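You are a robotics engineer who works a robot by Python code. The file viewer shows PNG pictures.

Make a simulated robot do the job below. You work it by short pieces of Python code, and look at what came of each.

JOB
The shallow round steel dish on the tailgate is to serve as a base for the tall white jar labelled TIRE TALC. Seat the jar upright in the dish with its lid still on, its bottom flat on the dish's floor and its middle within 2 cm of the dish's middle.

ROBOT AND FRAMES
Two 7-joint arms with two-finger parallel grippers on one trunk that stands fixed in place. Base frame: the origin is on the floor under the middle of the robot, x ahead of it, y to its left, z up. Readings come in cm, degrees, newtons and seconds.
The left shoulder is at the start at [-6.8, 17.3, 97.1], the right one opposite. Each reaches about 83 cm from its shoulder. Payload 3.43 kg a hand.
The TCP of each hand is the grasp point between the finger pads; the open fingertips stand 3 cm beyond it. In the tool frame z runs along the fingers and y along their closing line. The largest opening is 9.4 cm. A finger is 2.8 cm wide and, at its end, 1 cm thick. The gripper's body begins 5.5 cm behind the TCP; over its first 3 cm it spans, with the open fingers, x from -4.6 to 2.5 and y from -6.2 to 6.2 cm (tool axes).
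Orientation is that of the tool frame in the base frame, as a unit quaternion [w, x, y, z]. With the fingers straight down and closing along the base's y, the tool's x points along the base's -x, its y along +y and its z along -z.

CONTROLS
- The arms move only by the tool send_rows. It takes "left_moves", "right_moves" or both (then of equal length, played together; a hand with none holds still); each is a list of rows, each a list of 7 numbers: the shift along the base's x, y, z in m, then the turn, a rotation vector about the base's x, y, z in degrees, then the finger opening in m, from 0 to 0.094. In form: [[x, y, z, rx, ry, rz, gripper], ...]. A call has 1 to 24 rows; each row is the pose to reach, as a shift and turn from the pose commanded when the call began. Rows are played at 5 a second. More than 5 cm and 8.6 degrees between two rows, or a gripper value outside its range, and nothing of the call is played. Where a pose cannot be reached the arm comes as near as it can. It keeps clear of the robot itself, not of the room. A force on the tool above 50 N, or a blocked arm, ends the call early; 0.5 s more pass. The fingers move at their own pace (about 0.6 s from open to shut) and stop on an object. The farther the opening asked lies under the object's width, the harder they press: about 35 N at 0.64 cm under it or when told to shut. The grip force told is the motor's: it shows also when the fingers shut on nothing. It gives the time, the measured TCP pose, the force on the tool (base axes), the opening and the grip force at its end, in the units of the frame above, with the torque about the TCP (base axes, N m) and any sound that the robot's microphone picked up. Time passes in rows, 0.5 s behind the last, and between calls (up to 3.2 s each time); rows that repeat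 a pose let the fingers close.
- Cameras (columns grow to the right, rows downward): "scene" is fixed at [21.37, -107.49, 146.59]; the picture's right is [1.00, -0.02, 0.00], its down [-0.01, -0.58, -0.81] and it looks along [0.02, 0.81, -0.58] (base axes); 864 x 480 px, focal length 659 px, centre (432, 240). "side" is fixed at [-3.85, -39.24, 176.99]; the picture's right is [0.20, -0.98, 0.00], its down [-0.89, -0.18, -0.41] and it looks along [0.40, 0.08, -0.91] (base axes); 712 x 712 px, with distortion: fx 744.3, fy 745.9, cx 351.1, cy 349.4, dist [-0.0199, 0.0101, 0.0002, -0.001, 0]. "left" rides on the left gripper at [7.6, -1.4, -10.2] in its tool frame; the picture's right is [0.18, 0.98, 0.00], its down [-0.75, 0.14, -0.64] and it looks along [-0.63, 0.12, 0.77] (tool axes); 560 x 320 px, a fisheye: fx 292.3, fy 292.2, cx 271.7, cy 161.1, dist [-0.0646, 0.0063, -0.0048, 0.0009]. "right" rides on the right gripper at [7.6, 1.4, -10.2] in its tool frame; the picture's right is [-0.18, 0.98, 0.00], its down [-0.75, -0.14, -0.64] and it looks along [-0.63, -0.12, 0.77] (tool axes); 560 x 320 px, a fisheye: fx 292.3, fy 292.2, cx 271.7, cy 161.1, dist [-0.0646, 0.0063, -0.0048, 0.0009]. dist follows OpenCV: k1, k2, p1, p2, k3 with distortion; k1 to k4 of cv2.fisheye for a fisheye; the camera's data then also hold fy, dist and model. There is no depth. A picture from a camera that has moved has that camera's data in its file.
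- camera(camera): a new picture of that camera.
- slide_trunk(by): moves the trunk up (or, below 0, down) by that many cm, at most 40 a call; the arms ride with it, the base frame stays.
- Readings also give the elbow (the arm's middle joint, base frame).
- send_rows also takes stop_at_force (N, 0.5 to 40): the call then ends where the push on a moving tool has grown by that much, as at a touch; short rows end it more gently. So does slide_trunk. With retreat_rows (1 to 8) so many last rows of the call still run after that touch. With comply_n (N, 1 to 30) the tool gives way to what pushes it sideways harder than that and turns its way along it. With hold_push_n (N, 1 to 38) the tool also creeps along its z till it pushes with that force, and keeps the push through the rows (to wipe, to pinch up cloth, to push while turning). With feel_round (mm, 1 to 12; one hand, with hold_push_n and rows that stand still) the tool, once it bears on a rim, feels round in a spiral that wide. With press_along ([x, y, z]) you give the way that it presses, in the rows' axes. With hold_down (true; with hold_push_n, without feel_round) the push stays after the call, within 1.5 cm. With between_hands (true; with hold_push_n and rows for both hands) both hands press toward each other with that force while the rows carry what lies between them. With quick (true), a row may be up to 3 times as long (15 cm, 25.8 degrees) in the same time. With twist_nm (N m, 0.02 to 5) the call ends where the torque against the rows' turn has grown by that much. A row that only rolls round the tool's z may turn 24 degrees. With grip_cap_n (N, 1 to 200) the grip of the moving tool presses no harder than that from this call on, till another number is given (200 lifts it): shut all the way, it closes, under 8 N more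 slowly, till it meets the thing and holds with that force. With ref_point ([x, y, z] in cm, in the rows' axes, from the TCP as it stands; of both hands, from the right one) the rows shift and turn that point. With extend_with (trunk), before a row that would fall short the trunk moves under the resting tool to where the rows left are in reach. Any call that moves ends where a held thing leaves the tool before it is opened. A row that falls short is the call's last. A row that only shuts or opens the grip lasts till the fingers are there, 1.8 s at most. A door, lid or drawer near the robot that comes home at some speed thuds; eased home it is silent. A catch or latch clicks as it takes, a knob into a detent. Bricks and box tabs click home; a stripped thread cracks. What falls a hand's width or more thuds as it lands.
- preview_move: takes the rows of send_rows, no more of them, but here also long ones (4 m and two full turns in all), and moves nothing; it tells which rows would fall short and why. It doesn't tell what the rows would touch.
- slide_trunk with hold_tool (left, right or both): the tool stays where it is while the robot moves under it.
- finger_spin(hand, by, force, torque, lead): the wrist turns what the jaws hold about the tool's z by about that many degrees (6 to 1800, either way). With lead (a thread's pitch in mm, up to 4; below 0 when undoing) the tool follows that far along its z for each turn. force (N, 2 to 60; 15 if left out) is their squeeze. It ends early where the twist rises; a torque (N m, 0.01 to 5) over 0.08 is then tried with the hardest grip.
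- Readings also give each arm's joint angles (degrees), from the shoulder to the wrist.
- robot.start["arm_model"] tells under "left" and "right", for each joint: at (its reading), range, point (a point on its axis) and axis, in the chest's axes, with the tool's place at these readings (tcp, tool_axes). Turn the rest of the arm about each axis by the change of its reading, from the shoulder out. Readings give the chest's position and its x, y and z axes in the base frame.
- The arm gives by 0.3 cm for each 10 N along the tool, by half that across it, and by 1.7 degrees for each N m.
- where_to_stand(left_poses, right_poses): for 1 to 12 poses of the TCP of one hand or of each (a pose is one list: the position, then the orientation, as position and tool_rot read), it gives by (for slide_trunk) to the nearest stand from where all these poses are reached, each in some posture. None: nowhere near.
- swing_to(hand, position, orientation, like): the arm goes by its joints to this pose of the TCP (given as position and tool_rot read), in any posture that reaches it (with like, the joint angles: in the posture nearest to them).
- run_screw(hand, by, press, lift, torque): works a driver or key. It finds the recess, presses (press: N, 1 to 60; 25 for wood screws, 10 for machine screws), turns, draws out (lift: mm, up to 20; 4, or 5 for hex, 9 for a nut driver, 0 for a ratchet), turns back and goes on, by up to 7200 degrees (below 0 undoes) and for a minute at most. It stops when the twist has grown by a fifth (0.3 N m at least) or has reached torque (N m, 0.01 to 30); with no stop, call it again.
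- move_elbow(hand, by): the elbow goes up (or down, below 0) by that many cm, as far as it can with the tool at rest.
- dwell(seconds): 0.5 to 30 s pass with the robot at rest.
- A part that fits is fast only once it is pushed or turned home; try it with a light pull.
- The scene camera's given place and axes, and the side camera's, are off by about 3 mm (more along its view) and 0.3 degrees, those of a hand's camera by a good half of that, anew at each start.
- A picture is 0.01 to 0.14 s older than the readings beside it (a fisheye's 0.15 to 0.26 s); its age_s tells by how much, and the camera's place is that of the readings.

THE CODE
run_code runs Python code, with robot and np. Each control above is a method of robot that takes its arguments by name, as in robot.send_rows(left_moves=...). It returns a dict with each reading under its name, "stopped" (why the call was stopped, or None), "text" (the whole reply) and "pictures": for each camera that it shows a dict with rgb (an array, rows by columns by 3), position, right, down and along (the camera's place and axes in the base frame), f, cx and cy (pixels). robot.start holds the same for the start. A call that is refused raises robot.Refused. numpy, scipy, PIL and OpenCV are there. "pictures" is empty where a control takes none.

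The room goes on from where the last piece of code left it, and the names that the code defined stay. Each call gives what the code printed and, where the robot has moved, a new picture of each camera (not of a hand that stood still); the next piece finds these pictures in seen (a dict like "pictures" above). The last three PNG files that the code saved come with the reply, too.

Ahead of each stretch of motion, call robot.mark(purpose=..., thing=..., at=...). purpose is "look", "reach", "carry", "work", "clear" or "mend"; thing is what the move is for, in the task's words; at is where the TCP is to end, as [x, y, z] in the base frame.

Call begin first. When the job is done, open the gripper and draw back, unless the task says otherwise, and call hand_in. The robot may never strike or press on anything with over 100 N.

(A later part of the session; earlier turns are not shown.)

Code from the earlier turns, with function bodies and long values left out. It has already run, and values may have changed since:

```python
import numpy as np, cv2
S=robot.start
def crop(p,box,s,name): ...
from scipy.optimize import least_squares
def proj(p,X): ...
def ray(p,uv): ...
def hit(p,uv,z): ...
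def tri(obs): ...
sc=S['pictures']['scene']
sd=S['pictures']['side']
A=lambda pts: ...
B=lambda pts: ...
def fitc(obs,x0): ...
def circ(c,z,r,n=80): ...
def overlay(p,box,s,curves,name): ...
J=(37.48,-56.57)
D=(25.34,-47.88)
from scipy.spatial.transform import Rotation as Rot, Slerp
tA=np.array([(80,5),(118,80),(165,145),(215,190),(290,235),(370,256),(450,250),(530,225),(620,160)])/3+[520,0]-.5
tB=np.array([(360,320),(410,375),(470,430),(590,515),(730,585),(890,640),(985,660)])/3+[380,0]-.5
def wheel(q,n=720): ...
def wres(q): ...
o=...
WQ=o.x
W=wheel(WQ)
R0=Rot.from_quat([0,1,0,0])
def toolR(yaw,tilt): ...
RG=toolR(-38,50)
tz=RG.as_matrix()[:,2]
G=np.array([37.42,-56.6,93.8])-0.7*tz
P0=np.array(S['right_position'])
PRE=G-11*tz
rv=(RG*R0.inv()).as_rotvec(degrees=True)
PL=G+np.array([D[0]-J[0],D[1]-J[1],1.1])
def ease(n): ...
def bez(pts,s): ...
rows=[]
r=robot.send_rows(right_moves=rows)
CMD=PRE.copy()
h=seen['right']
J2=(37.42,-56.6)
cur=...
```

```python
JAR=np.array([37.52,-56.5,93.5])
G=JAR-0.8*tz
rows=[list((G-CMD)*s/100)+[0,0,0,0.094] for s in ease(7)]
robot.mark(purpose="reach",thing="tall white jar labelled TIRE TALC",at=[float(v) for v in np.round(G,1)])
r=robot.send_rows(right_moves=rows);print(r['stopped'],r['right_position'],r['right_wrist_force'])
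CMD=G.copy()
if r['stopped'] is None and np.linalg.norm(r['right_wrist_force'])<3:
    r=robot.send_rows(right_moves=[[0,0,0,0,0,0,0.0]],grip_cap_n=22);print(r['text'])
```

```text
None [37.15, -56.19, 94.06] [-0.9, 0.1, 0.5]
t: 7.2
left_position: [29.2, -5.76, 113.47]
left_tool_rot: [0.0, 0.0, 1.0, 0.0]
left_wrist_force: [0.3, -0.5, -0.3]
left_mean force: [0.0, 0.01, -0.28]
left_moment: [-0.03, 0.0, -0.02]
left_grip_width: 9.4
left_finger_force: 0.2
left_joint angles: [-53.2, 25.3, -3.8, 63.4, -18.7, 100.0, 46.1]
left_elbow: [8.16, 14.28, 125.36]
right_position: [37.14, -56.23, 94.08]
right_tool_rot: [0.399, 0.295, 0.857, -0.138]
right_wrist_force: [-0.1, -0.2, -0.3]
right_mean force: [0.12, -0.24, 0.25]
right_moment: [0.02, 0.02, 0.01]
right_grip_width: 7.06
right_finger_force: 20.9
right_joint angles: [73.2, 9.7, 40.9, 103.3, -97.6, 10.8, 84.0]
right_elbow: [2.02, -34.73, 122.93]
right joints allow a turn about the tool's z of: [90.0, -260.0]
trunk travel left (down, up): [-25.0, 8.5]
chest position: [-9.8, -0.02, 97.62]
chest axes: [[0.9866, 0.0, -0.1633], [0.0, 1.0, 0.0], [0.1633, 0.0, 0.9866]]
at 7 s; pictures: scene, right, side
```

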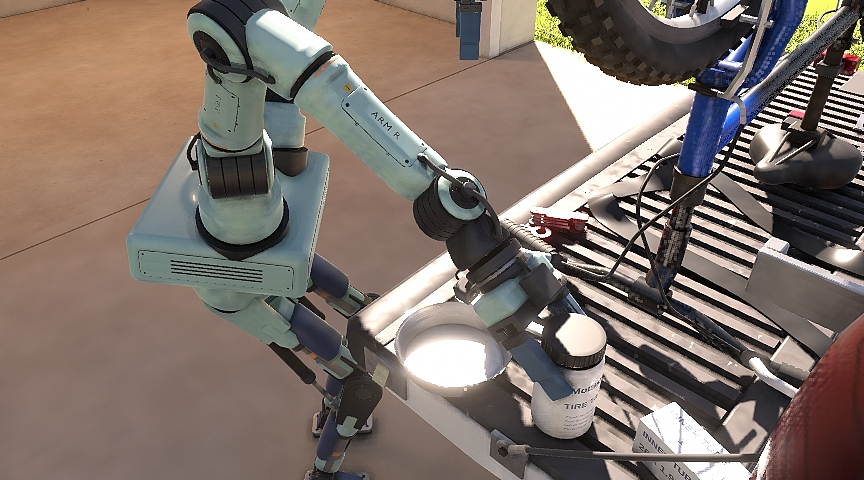

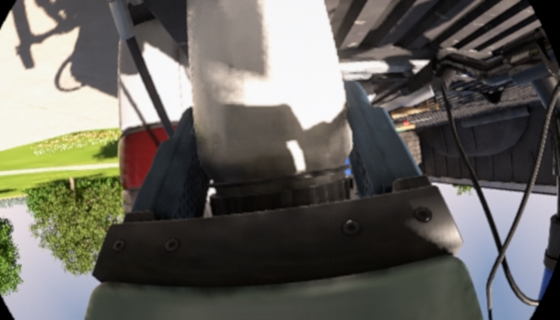

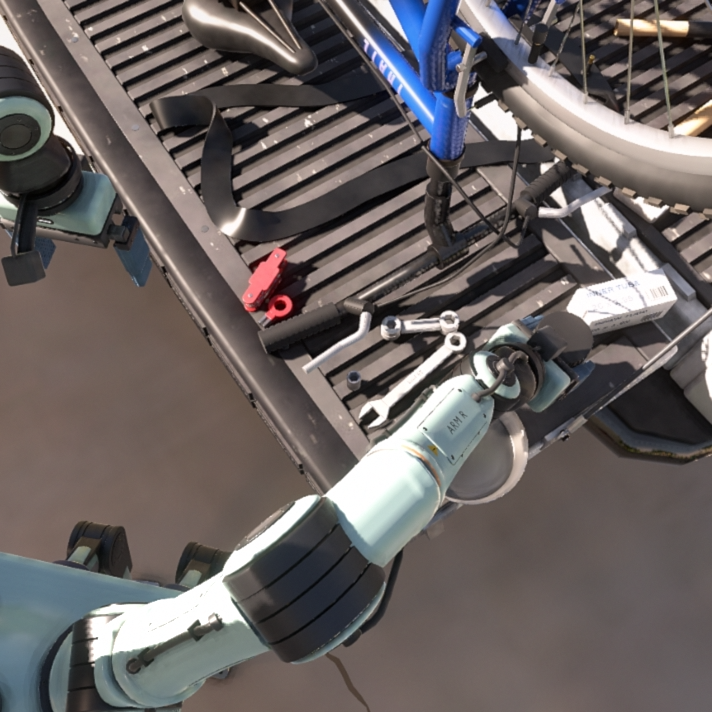

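```python
dxy=np.array([25.34-37.5,-47.88+56.55,0])
ctrl=[np.zeros(3),[0,0,6],np.array([0,0,9.5])+0.05*dxy,np.array([0,0,9.5])+0.95*dxy,dxy+[0,0,7],dxy+[0,0,3.3]]
pts=[bez(ctrl,s) for s in ease(16)]
for p in pts: print(np.round(p,1),'off dish middle',round(np.linalg.norm((p-dxy)[:2]),1),'bottom',round(84.6+p[2],1))
rows=[list(p/100)+[0,0,0,0.0] for p in pts]
pv=robot.preview_move(right_moves=rows)['text'];print(pv)
if 'every row is in reach' in pv:
    robot.mark(purpose="carry",thing="tall white jar labelled TIRE TALC, into the steel dish",at=[float(v) for v in np.round(CMD+dxy+[0,0,1.2],1)])
    r=robot.send_rows(right_moves=rows);print(r['text'])
    CMD=CMD+pts[-1]
```

```text
[-0.   0.   0.9] off dish middle 14.9 bottom 85.5
[-0.1  0.   2. ] off dish middle 14.9 bottom 86.6
[-0.3  0.2  3.4] off dish middle 14.6 bottom 88.0
[-0.7  0.5  4.7] off dish middle 14.1 bottom 89.3
[-1.5  1.1  6. ] off dish middle 13.1 bottom 90.6
[-2.7  1.9  7. ] off dish middle 11.6 bottom 91.6
[-4.3  3.1  7.7] off dish middle 9.7 bottom 92.3
[-6.1  4.3  8.1] off dish middle 7.5 bottom 92.7
[-7.9  5.6  8.1] off dish middle 5.3 bottom 92.7
[-9.4  6.7  7.7] off dish middle 3.3 bottom 92.3
[-10.7   7.6   7.1] off dish middle 1.8 bottom 91.7
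[-11.5   8.2   6.3] off dish middle 0.9 bottom 90.9
[-11.9   8.5   5.4] off dish middle 0.3 bottom 90.0
[-12.1   8.6   4.6] off dish middle 0.1 bottom 89.2
[-12.2   8.7   3.8] off dish middle 0.0 bottom 88.4
[-12.2   8.7   3.3] off dish middle 0.0 bottom 87.9
every row is in reach
t: 11.0
left_position: [29.2, -5.78, 113.47]
left_tool_rot: [0.0, 0.0, 1.0, 0.0]
left_wrist_force: [0.1, -0.1, 0.6]
left_moment: [0.0, 0.02, -0.03]
left_grip_width: 9.4
left_finger_force: 0.1
left_joint angles: [-53.2, 25.3, -3.8, 63.4, -18.7, 100.0, 46.1]
left_elbow: [8.16, 14.28, 125.36]
right_position: [24.88, -47.44, 97.26]
right_tool_rot: [0.398, 0.295, 0.857, -0.138]
right_wrist_force: [0.4, 0.0, -1.9]
right_moment: [0.01, 0.01, -0.01]
right_grip_width: 7.05
right_finger_force: 20.4
right_joint angles: [47.3, -18.5, 6.5, 133.4, 0.2, -5.0, -8.8]
right_elbow: [-5.9, -23.21, 129.03]
right joints allow a turn about the tool's z of: [270.0, -250.0]
trunk travel left (down, up): [-25.0, 8.5]
chest position: [-9.8, -0.03, 97.62]
chest axes: [[0.9866, 0.0, -0.1633], [0.0, 1.0, 0.0002], [0.1633, -0.0002, 0.9866]]
at 11 s; pictures: scene, right, side
```

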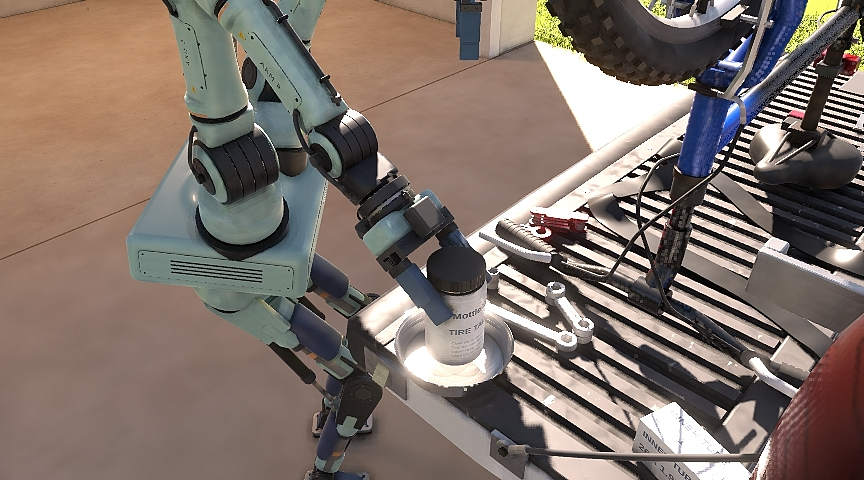

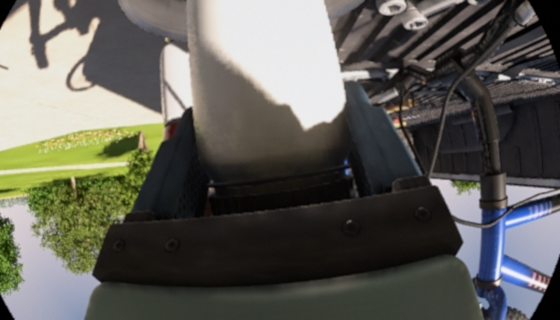

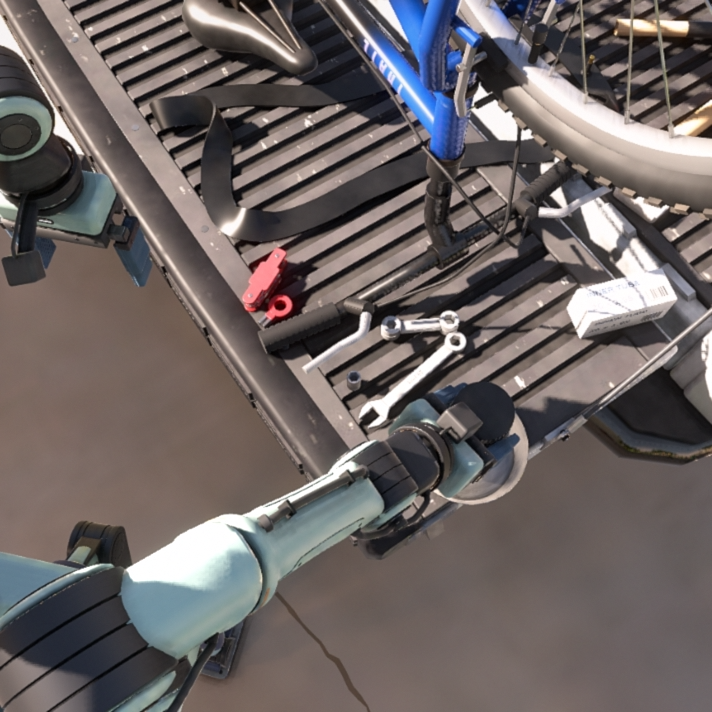

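```python
dz=97.26-94.08
cur=[(circ(D,97.92+dz,3.34),(255,0,0)),(circ(D,85.0+dz,3.55),(0,255,0)),(circ(D,88.67,7.47),(0,0,255))]
overlay(seen['scene'],(370,220,550,410),5,cur,'a.png');overlay(seen['side'],(390,360,560,520),5,cur,'b.png')
```

```text
at 11 s; pictures: a.png, b.png
```

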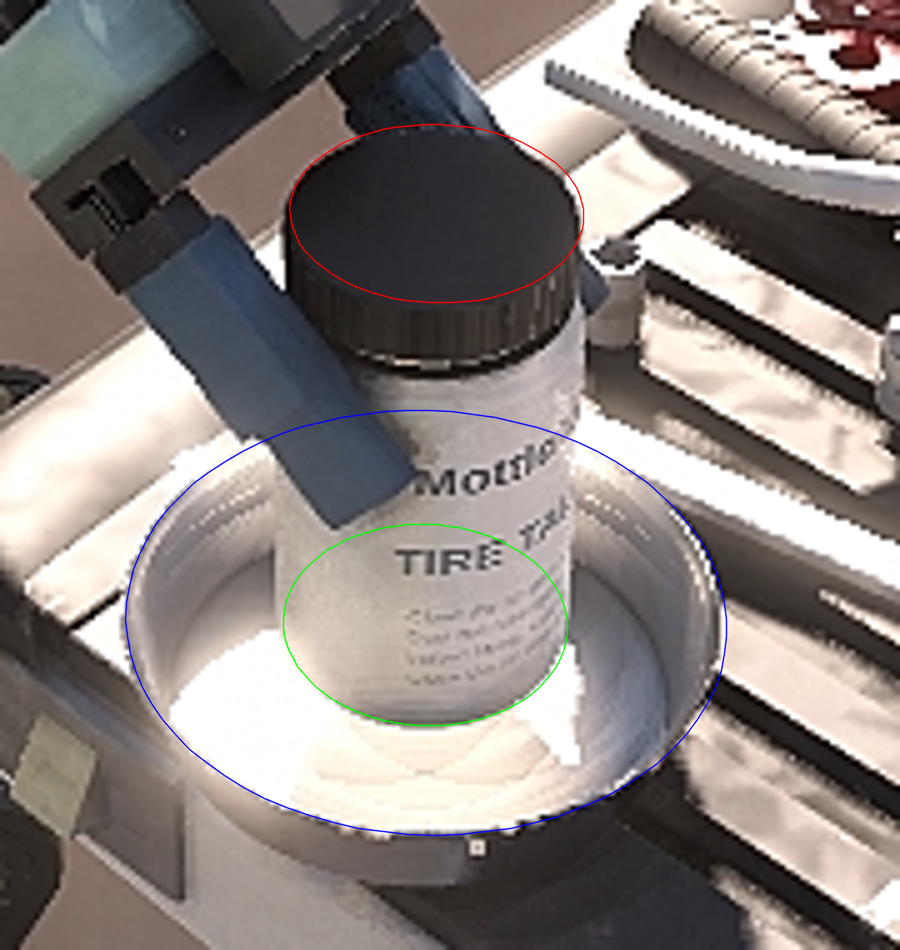

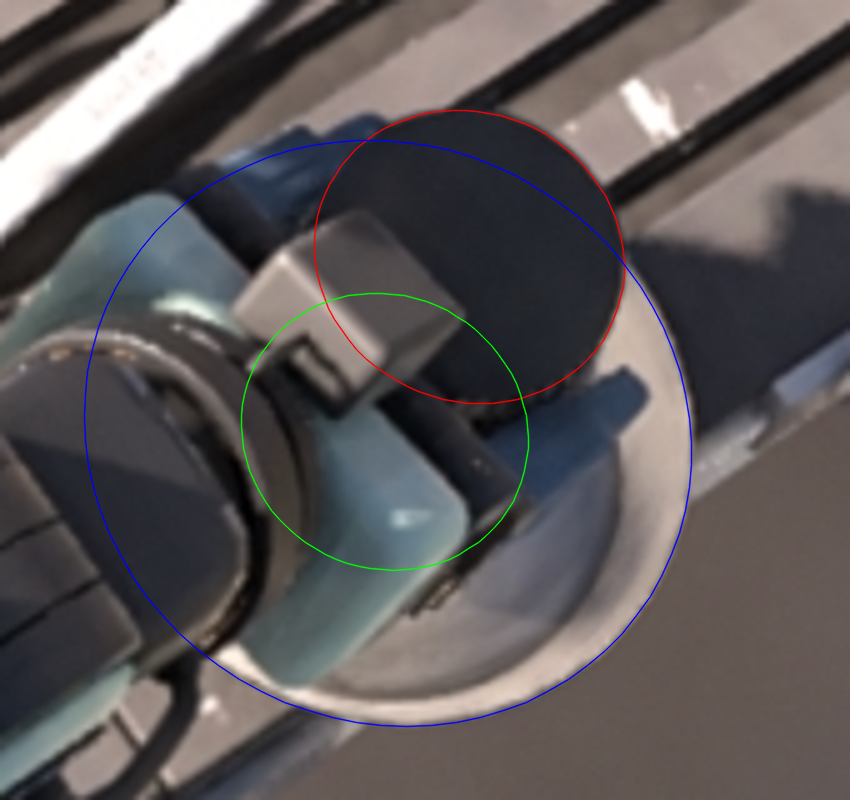

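```python
zs=np.cumsum([0.4,0.4,0.35,0.3]+[0.2]*11)
rows=[[0,0,-z/100,0,0,0,0.0] for z in zs]
r=robot.send_rows(right_moves=rows,stop_at_force=3);print(r['text'])
```

```text
t: 13.3
left_position: [29.19, -5.76, 113.47]
left_tool_rot: [0.0, 0.0, 1.0, 0.0]
left_wrist_force: [-0.1, 0.3, 0.2]
left_moment: [-0.03, 0.0, 0.01]
left_grip_width: 9.4
left_finger_force: 0.0
left_joint angles: [-53.2, 25.3, -3.8, 63.4, -18.7, 100.0, 46.1]
left_elbow: [8.16, 14.28, 125.36]
right_position: [25.01, -47.51, 95.55]
right_tool_rot: [0.4, 0.294, 0.857, -0.138]
right_wrist_force: [-0.8, -0.1, 0.2]
right_moment: [-0.02, 0.03, -0.01]
right_grip_width: 7.05
right_finger_force: 20.3
right_joint angles: [47.7, -16.0, 6.7, 134.8, 0.2, -9.0, -9.1]
right_elbow: [-5.04, -24.16, 128.8]
right joints allow a turn about the tool's z of: [290.0, -250.0]
trunk travel left (down, up): [-25.0, 8.5]
chest position: [-9.8, -0.02, 97.62]
chest axes: [[0.9866, 0.0, -0.1633], [0.0, 1.0, 0.0], [0.1633, 0.0, 0.9866]]
stopped in row 9 (right hand): the force on the tool changed by as much as was asked; the commanded pose now lies on the row's line, as far along as the tool got
at 13 s; pictures: scene, right, side
```

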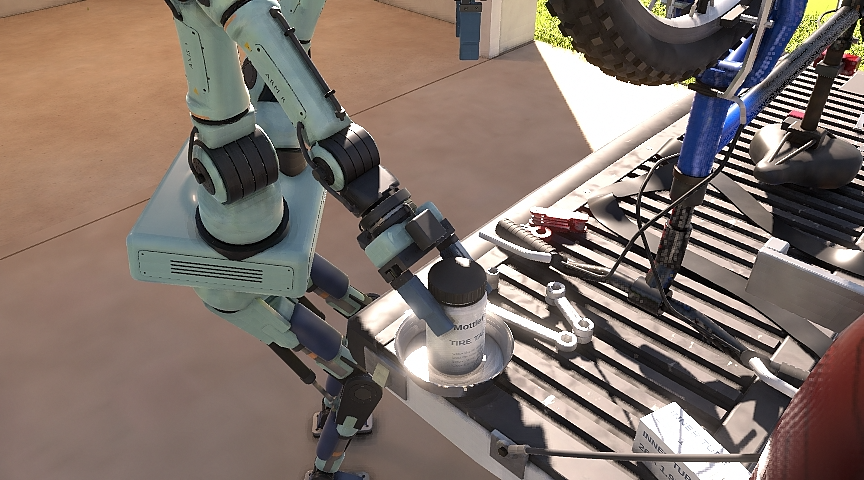

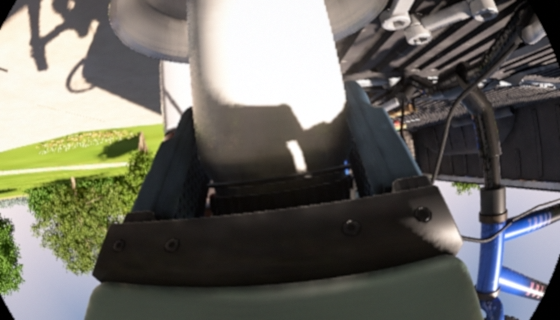

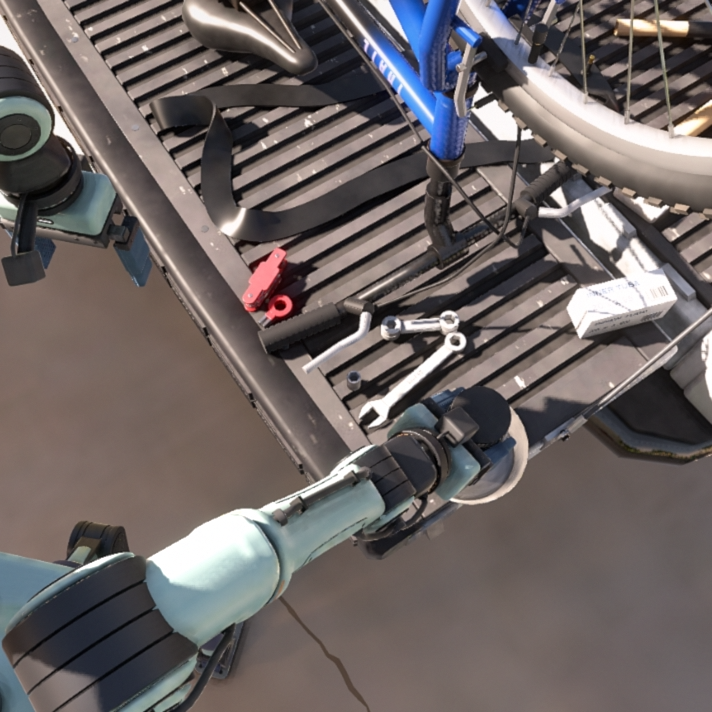

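```python
end=-8*tz+np.array([0,0,6.0])
pts=[bez([np.zeros(3),-6*tz,end],s) for s in ease(8)]
rows=[list(p/100)+[0,0,0,0.094] for p in pts]
pv=robot.preview_move(right_moves=rows)['text'];print(pv)
if 'every row is in reach' in pv:
    robot.mark(purpose="clear",thing="tall white jar labelled TIRE TALC",at=[float(v) for v in np.round(np.array(r['right_position'])+end,1)])
    r=robot.send_rows(right_moves=[[0,0,0,0,0,0,0.094]]+rows);print(r['text'])
```

```text
every row is in reach
t: 15.8
left_position: [29.2, -5.76, 113.47]
left_tool_rot: [0.0, 0.0, 1.0, 0.0]
left_wrist_force: [0.1, -0.1, 0.5]
left_moment: [-0.03, -0.03, 0.01]
left_grip_width: 9.4
left_finger_force: 0.0
left_joint angles: [-53.2, 25.3, -3.8, 63.4, -18.7, 100.0, 46.1]
left_elbow: [8.16, 14.28, 125.36]
right_position: [20.08, -43.57, 106.67]
right_tool_rot: [0.4, 0.294, 0.857, -0.138]
right_wrist_force: [-0.9, 0.6, 0.1]
right_moment: [0.02, -0.02, -0.01]
right_grip_width: 9.39
right_finger_force: 0.0
right_joint angles: [44.6, -38.6, 4.8, 132.2, -0.1, 16.2, -7.6]
right_elbow: [-13.87, -15.18, 128.33]
right joints allow a turn about the tool's z of: [240.0, -230.0]
trunk travel left (down, up): [-25.0, 8.5]
chest position: [-9.8, -0.02, 97.62]
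chest axes: [[0.9866, 0.0, -0.1633], [0.0, 1.0, 0.0], [0.1633, 0.0, 0.9866]]
at 16 s; pictures: scene, right, side
```

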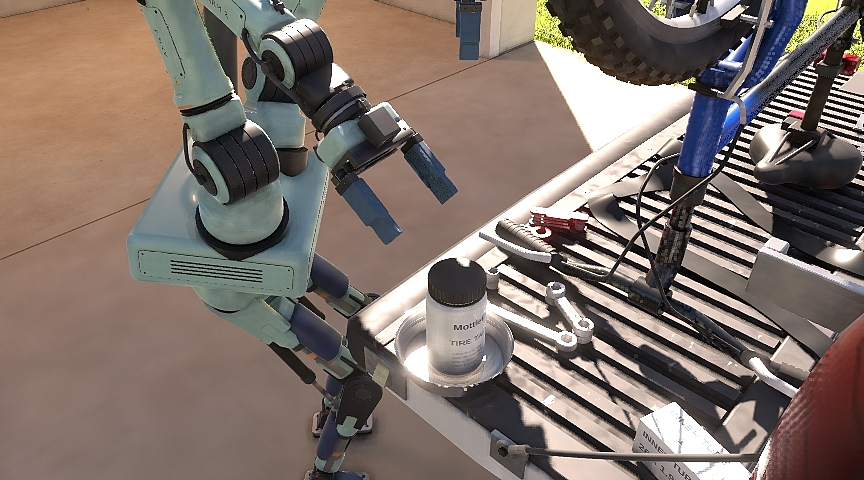

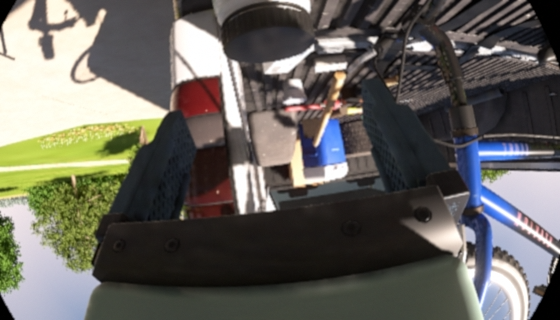

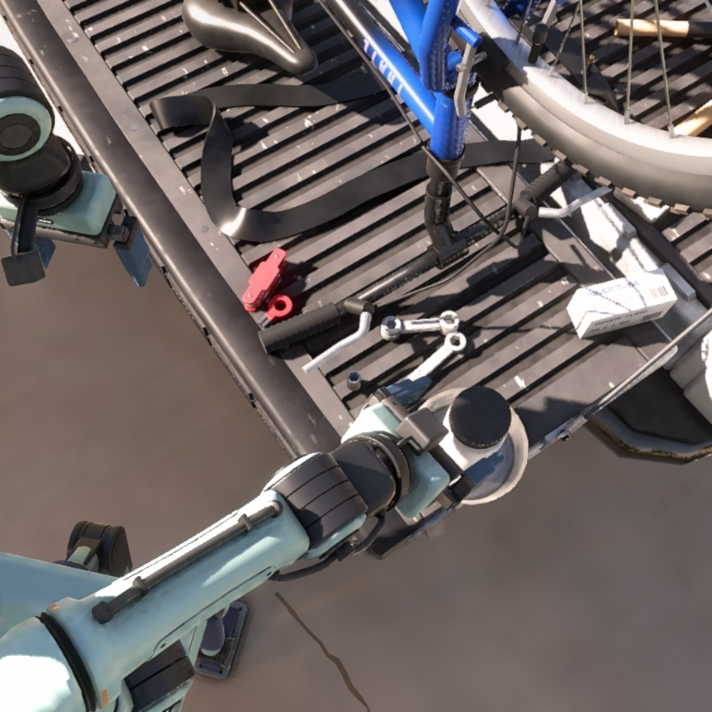

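```python
dz=1.47
cur=[(circ(D,97.92+dz,3.34),(255,0,0)),(circ(D,85.0+dz,3.55),(0,255,0)),(circ(D,88.67,7.47),(0,0,255))]
overlay(seen['scene'],(370,220,550,410),5,cur,'a.png');overlay(seen['side'],(390,360,560,520),5,cur,'b.png')
```

```text
at 16 s; pictures: a.png, b.png
```

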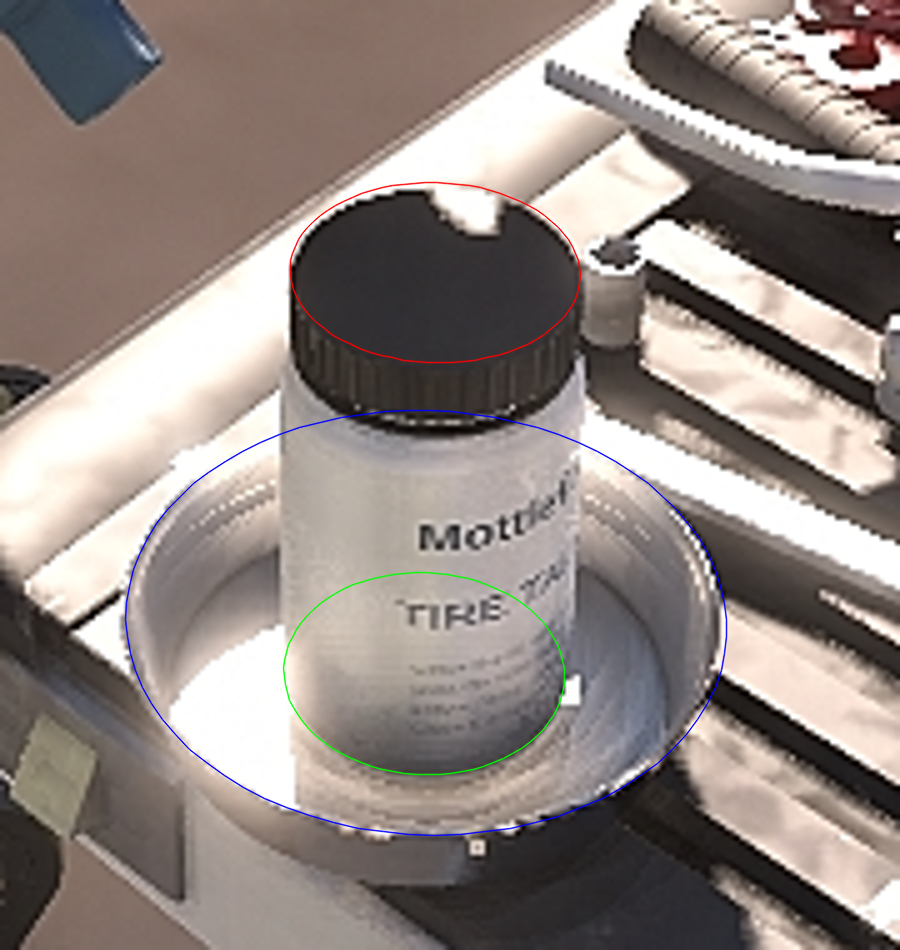

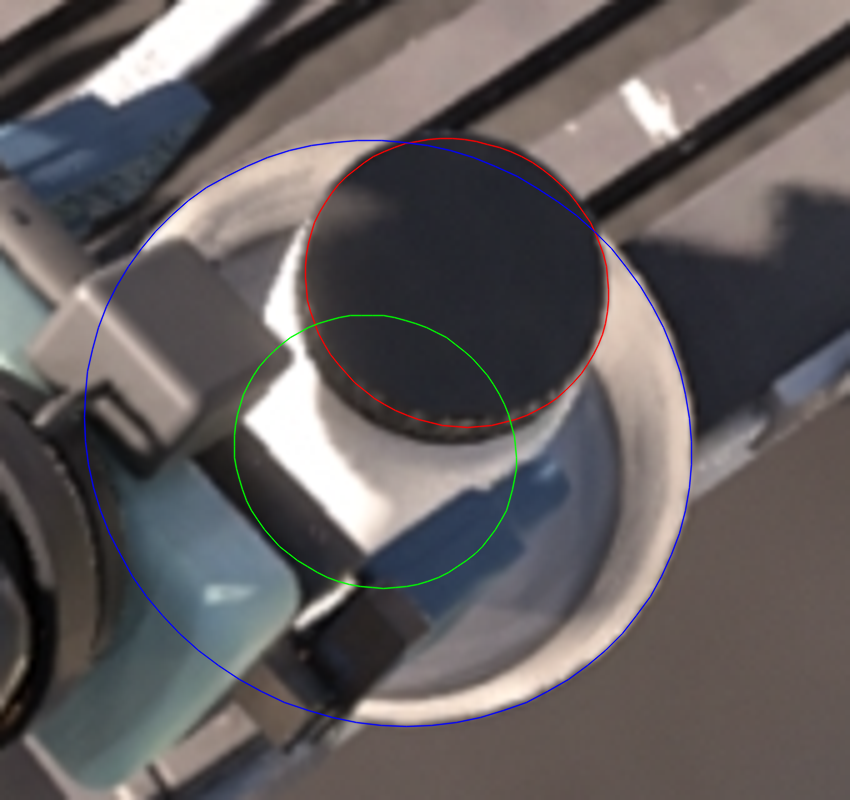

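Request:
hand_in()

```text
Handed in.
```

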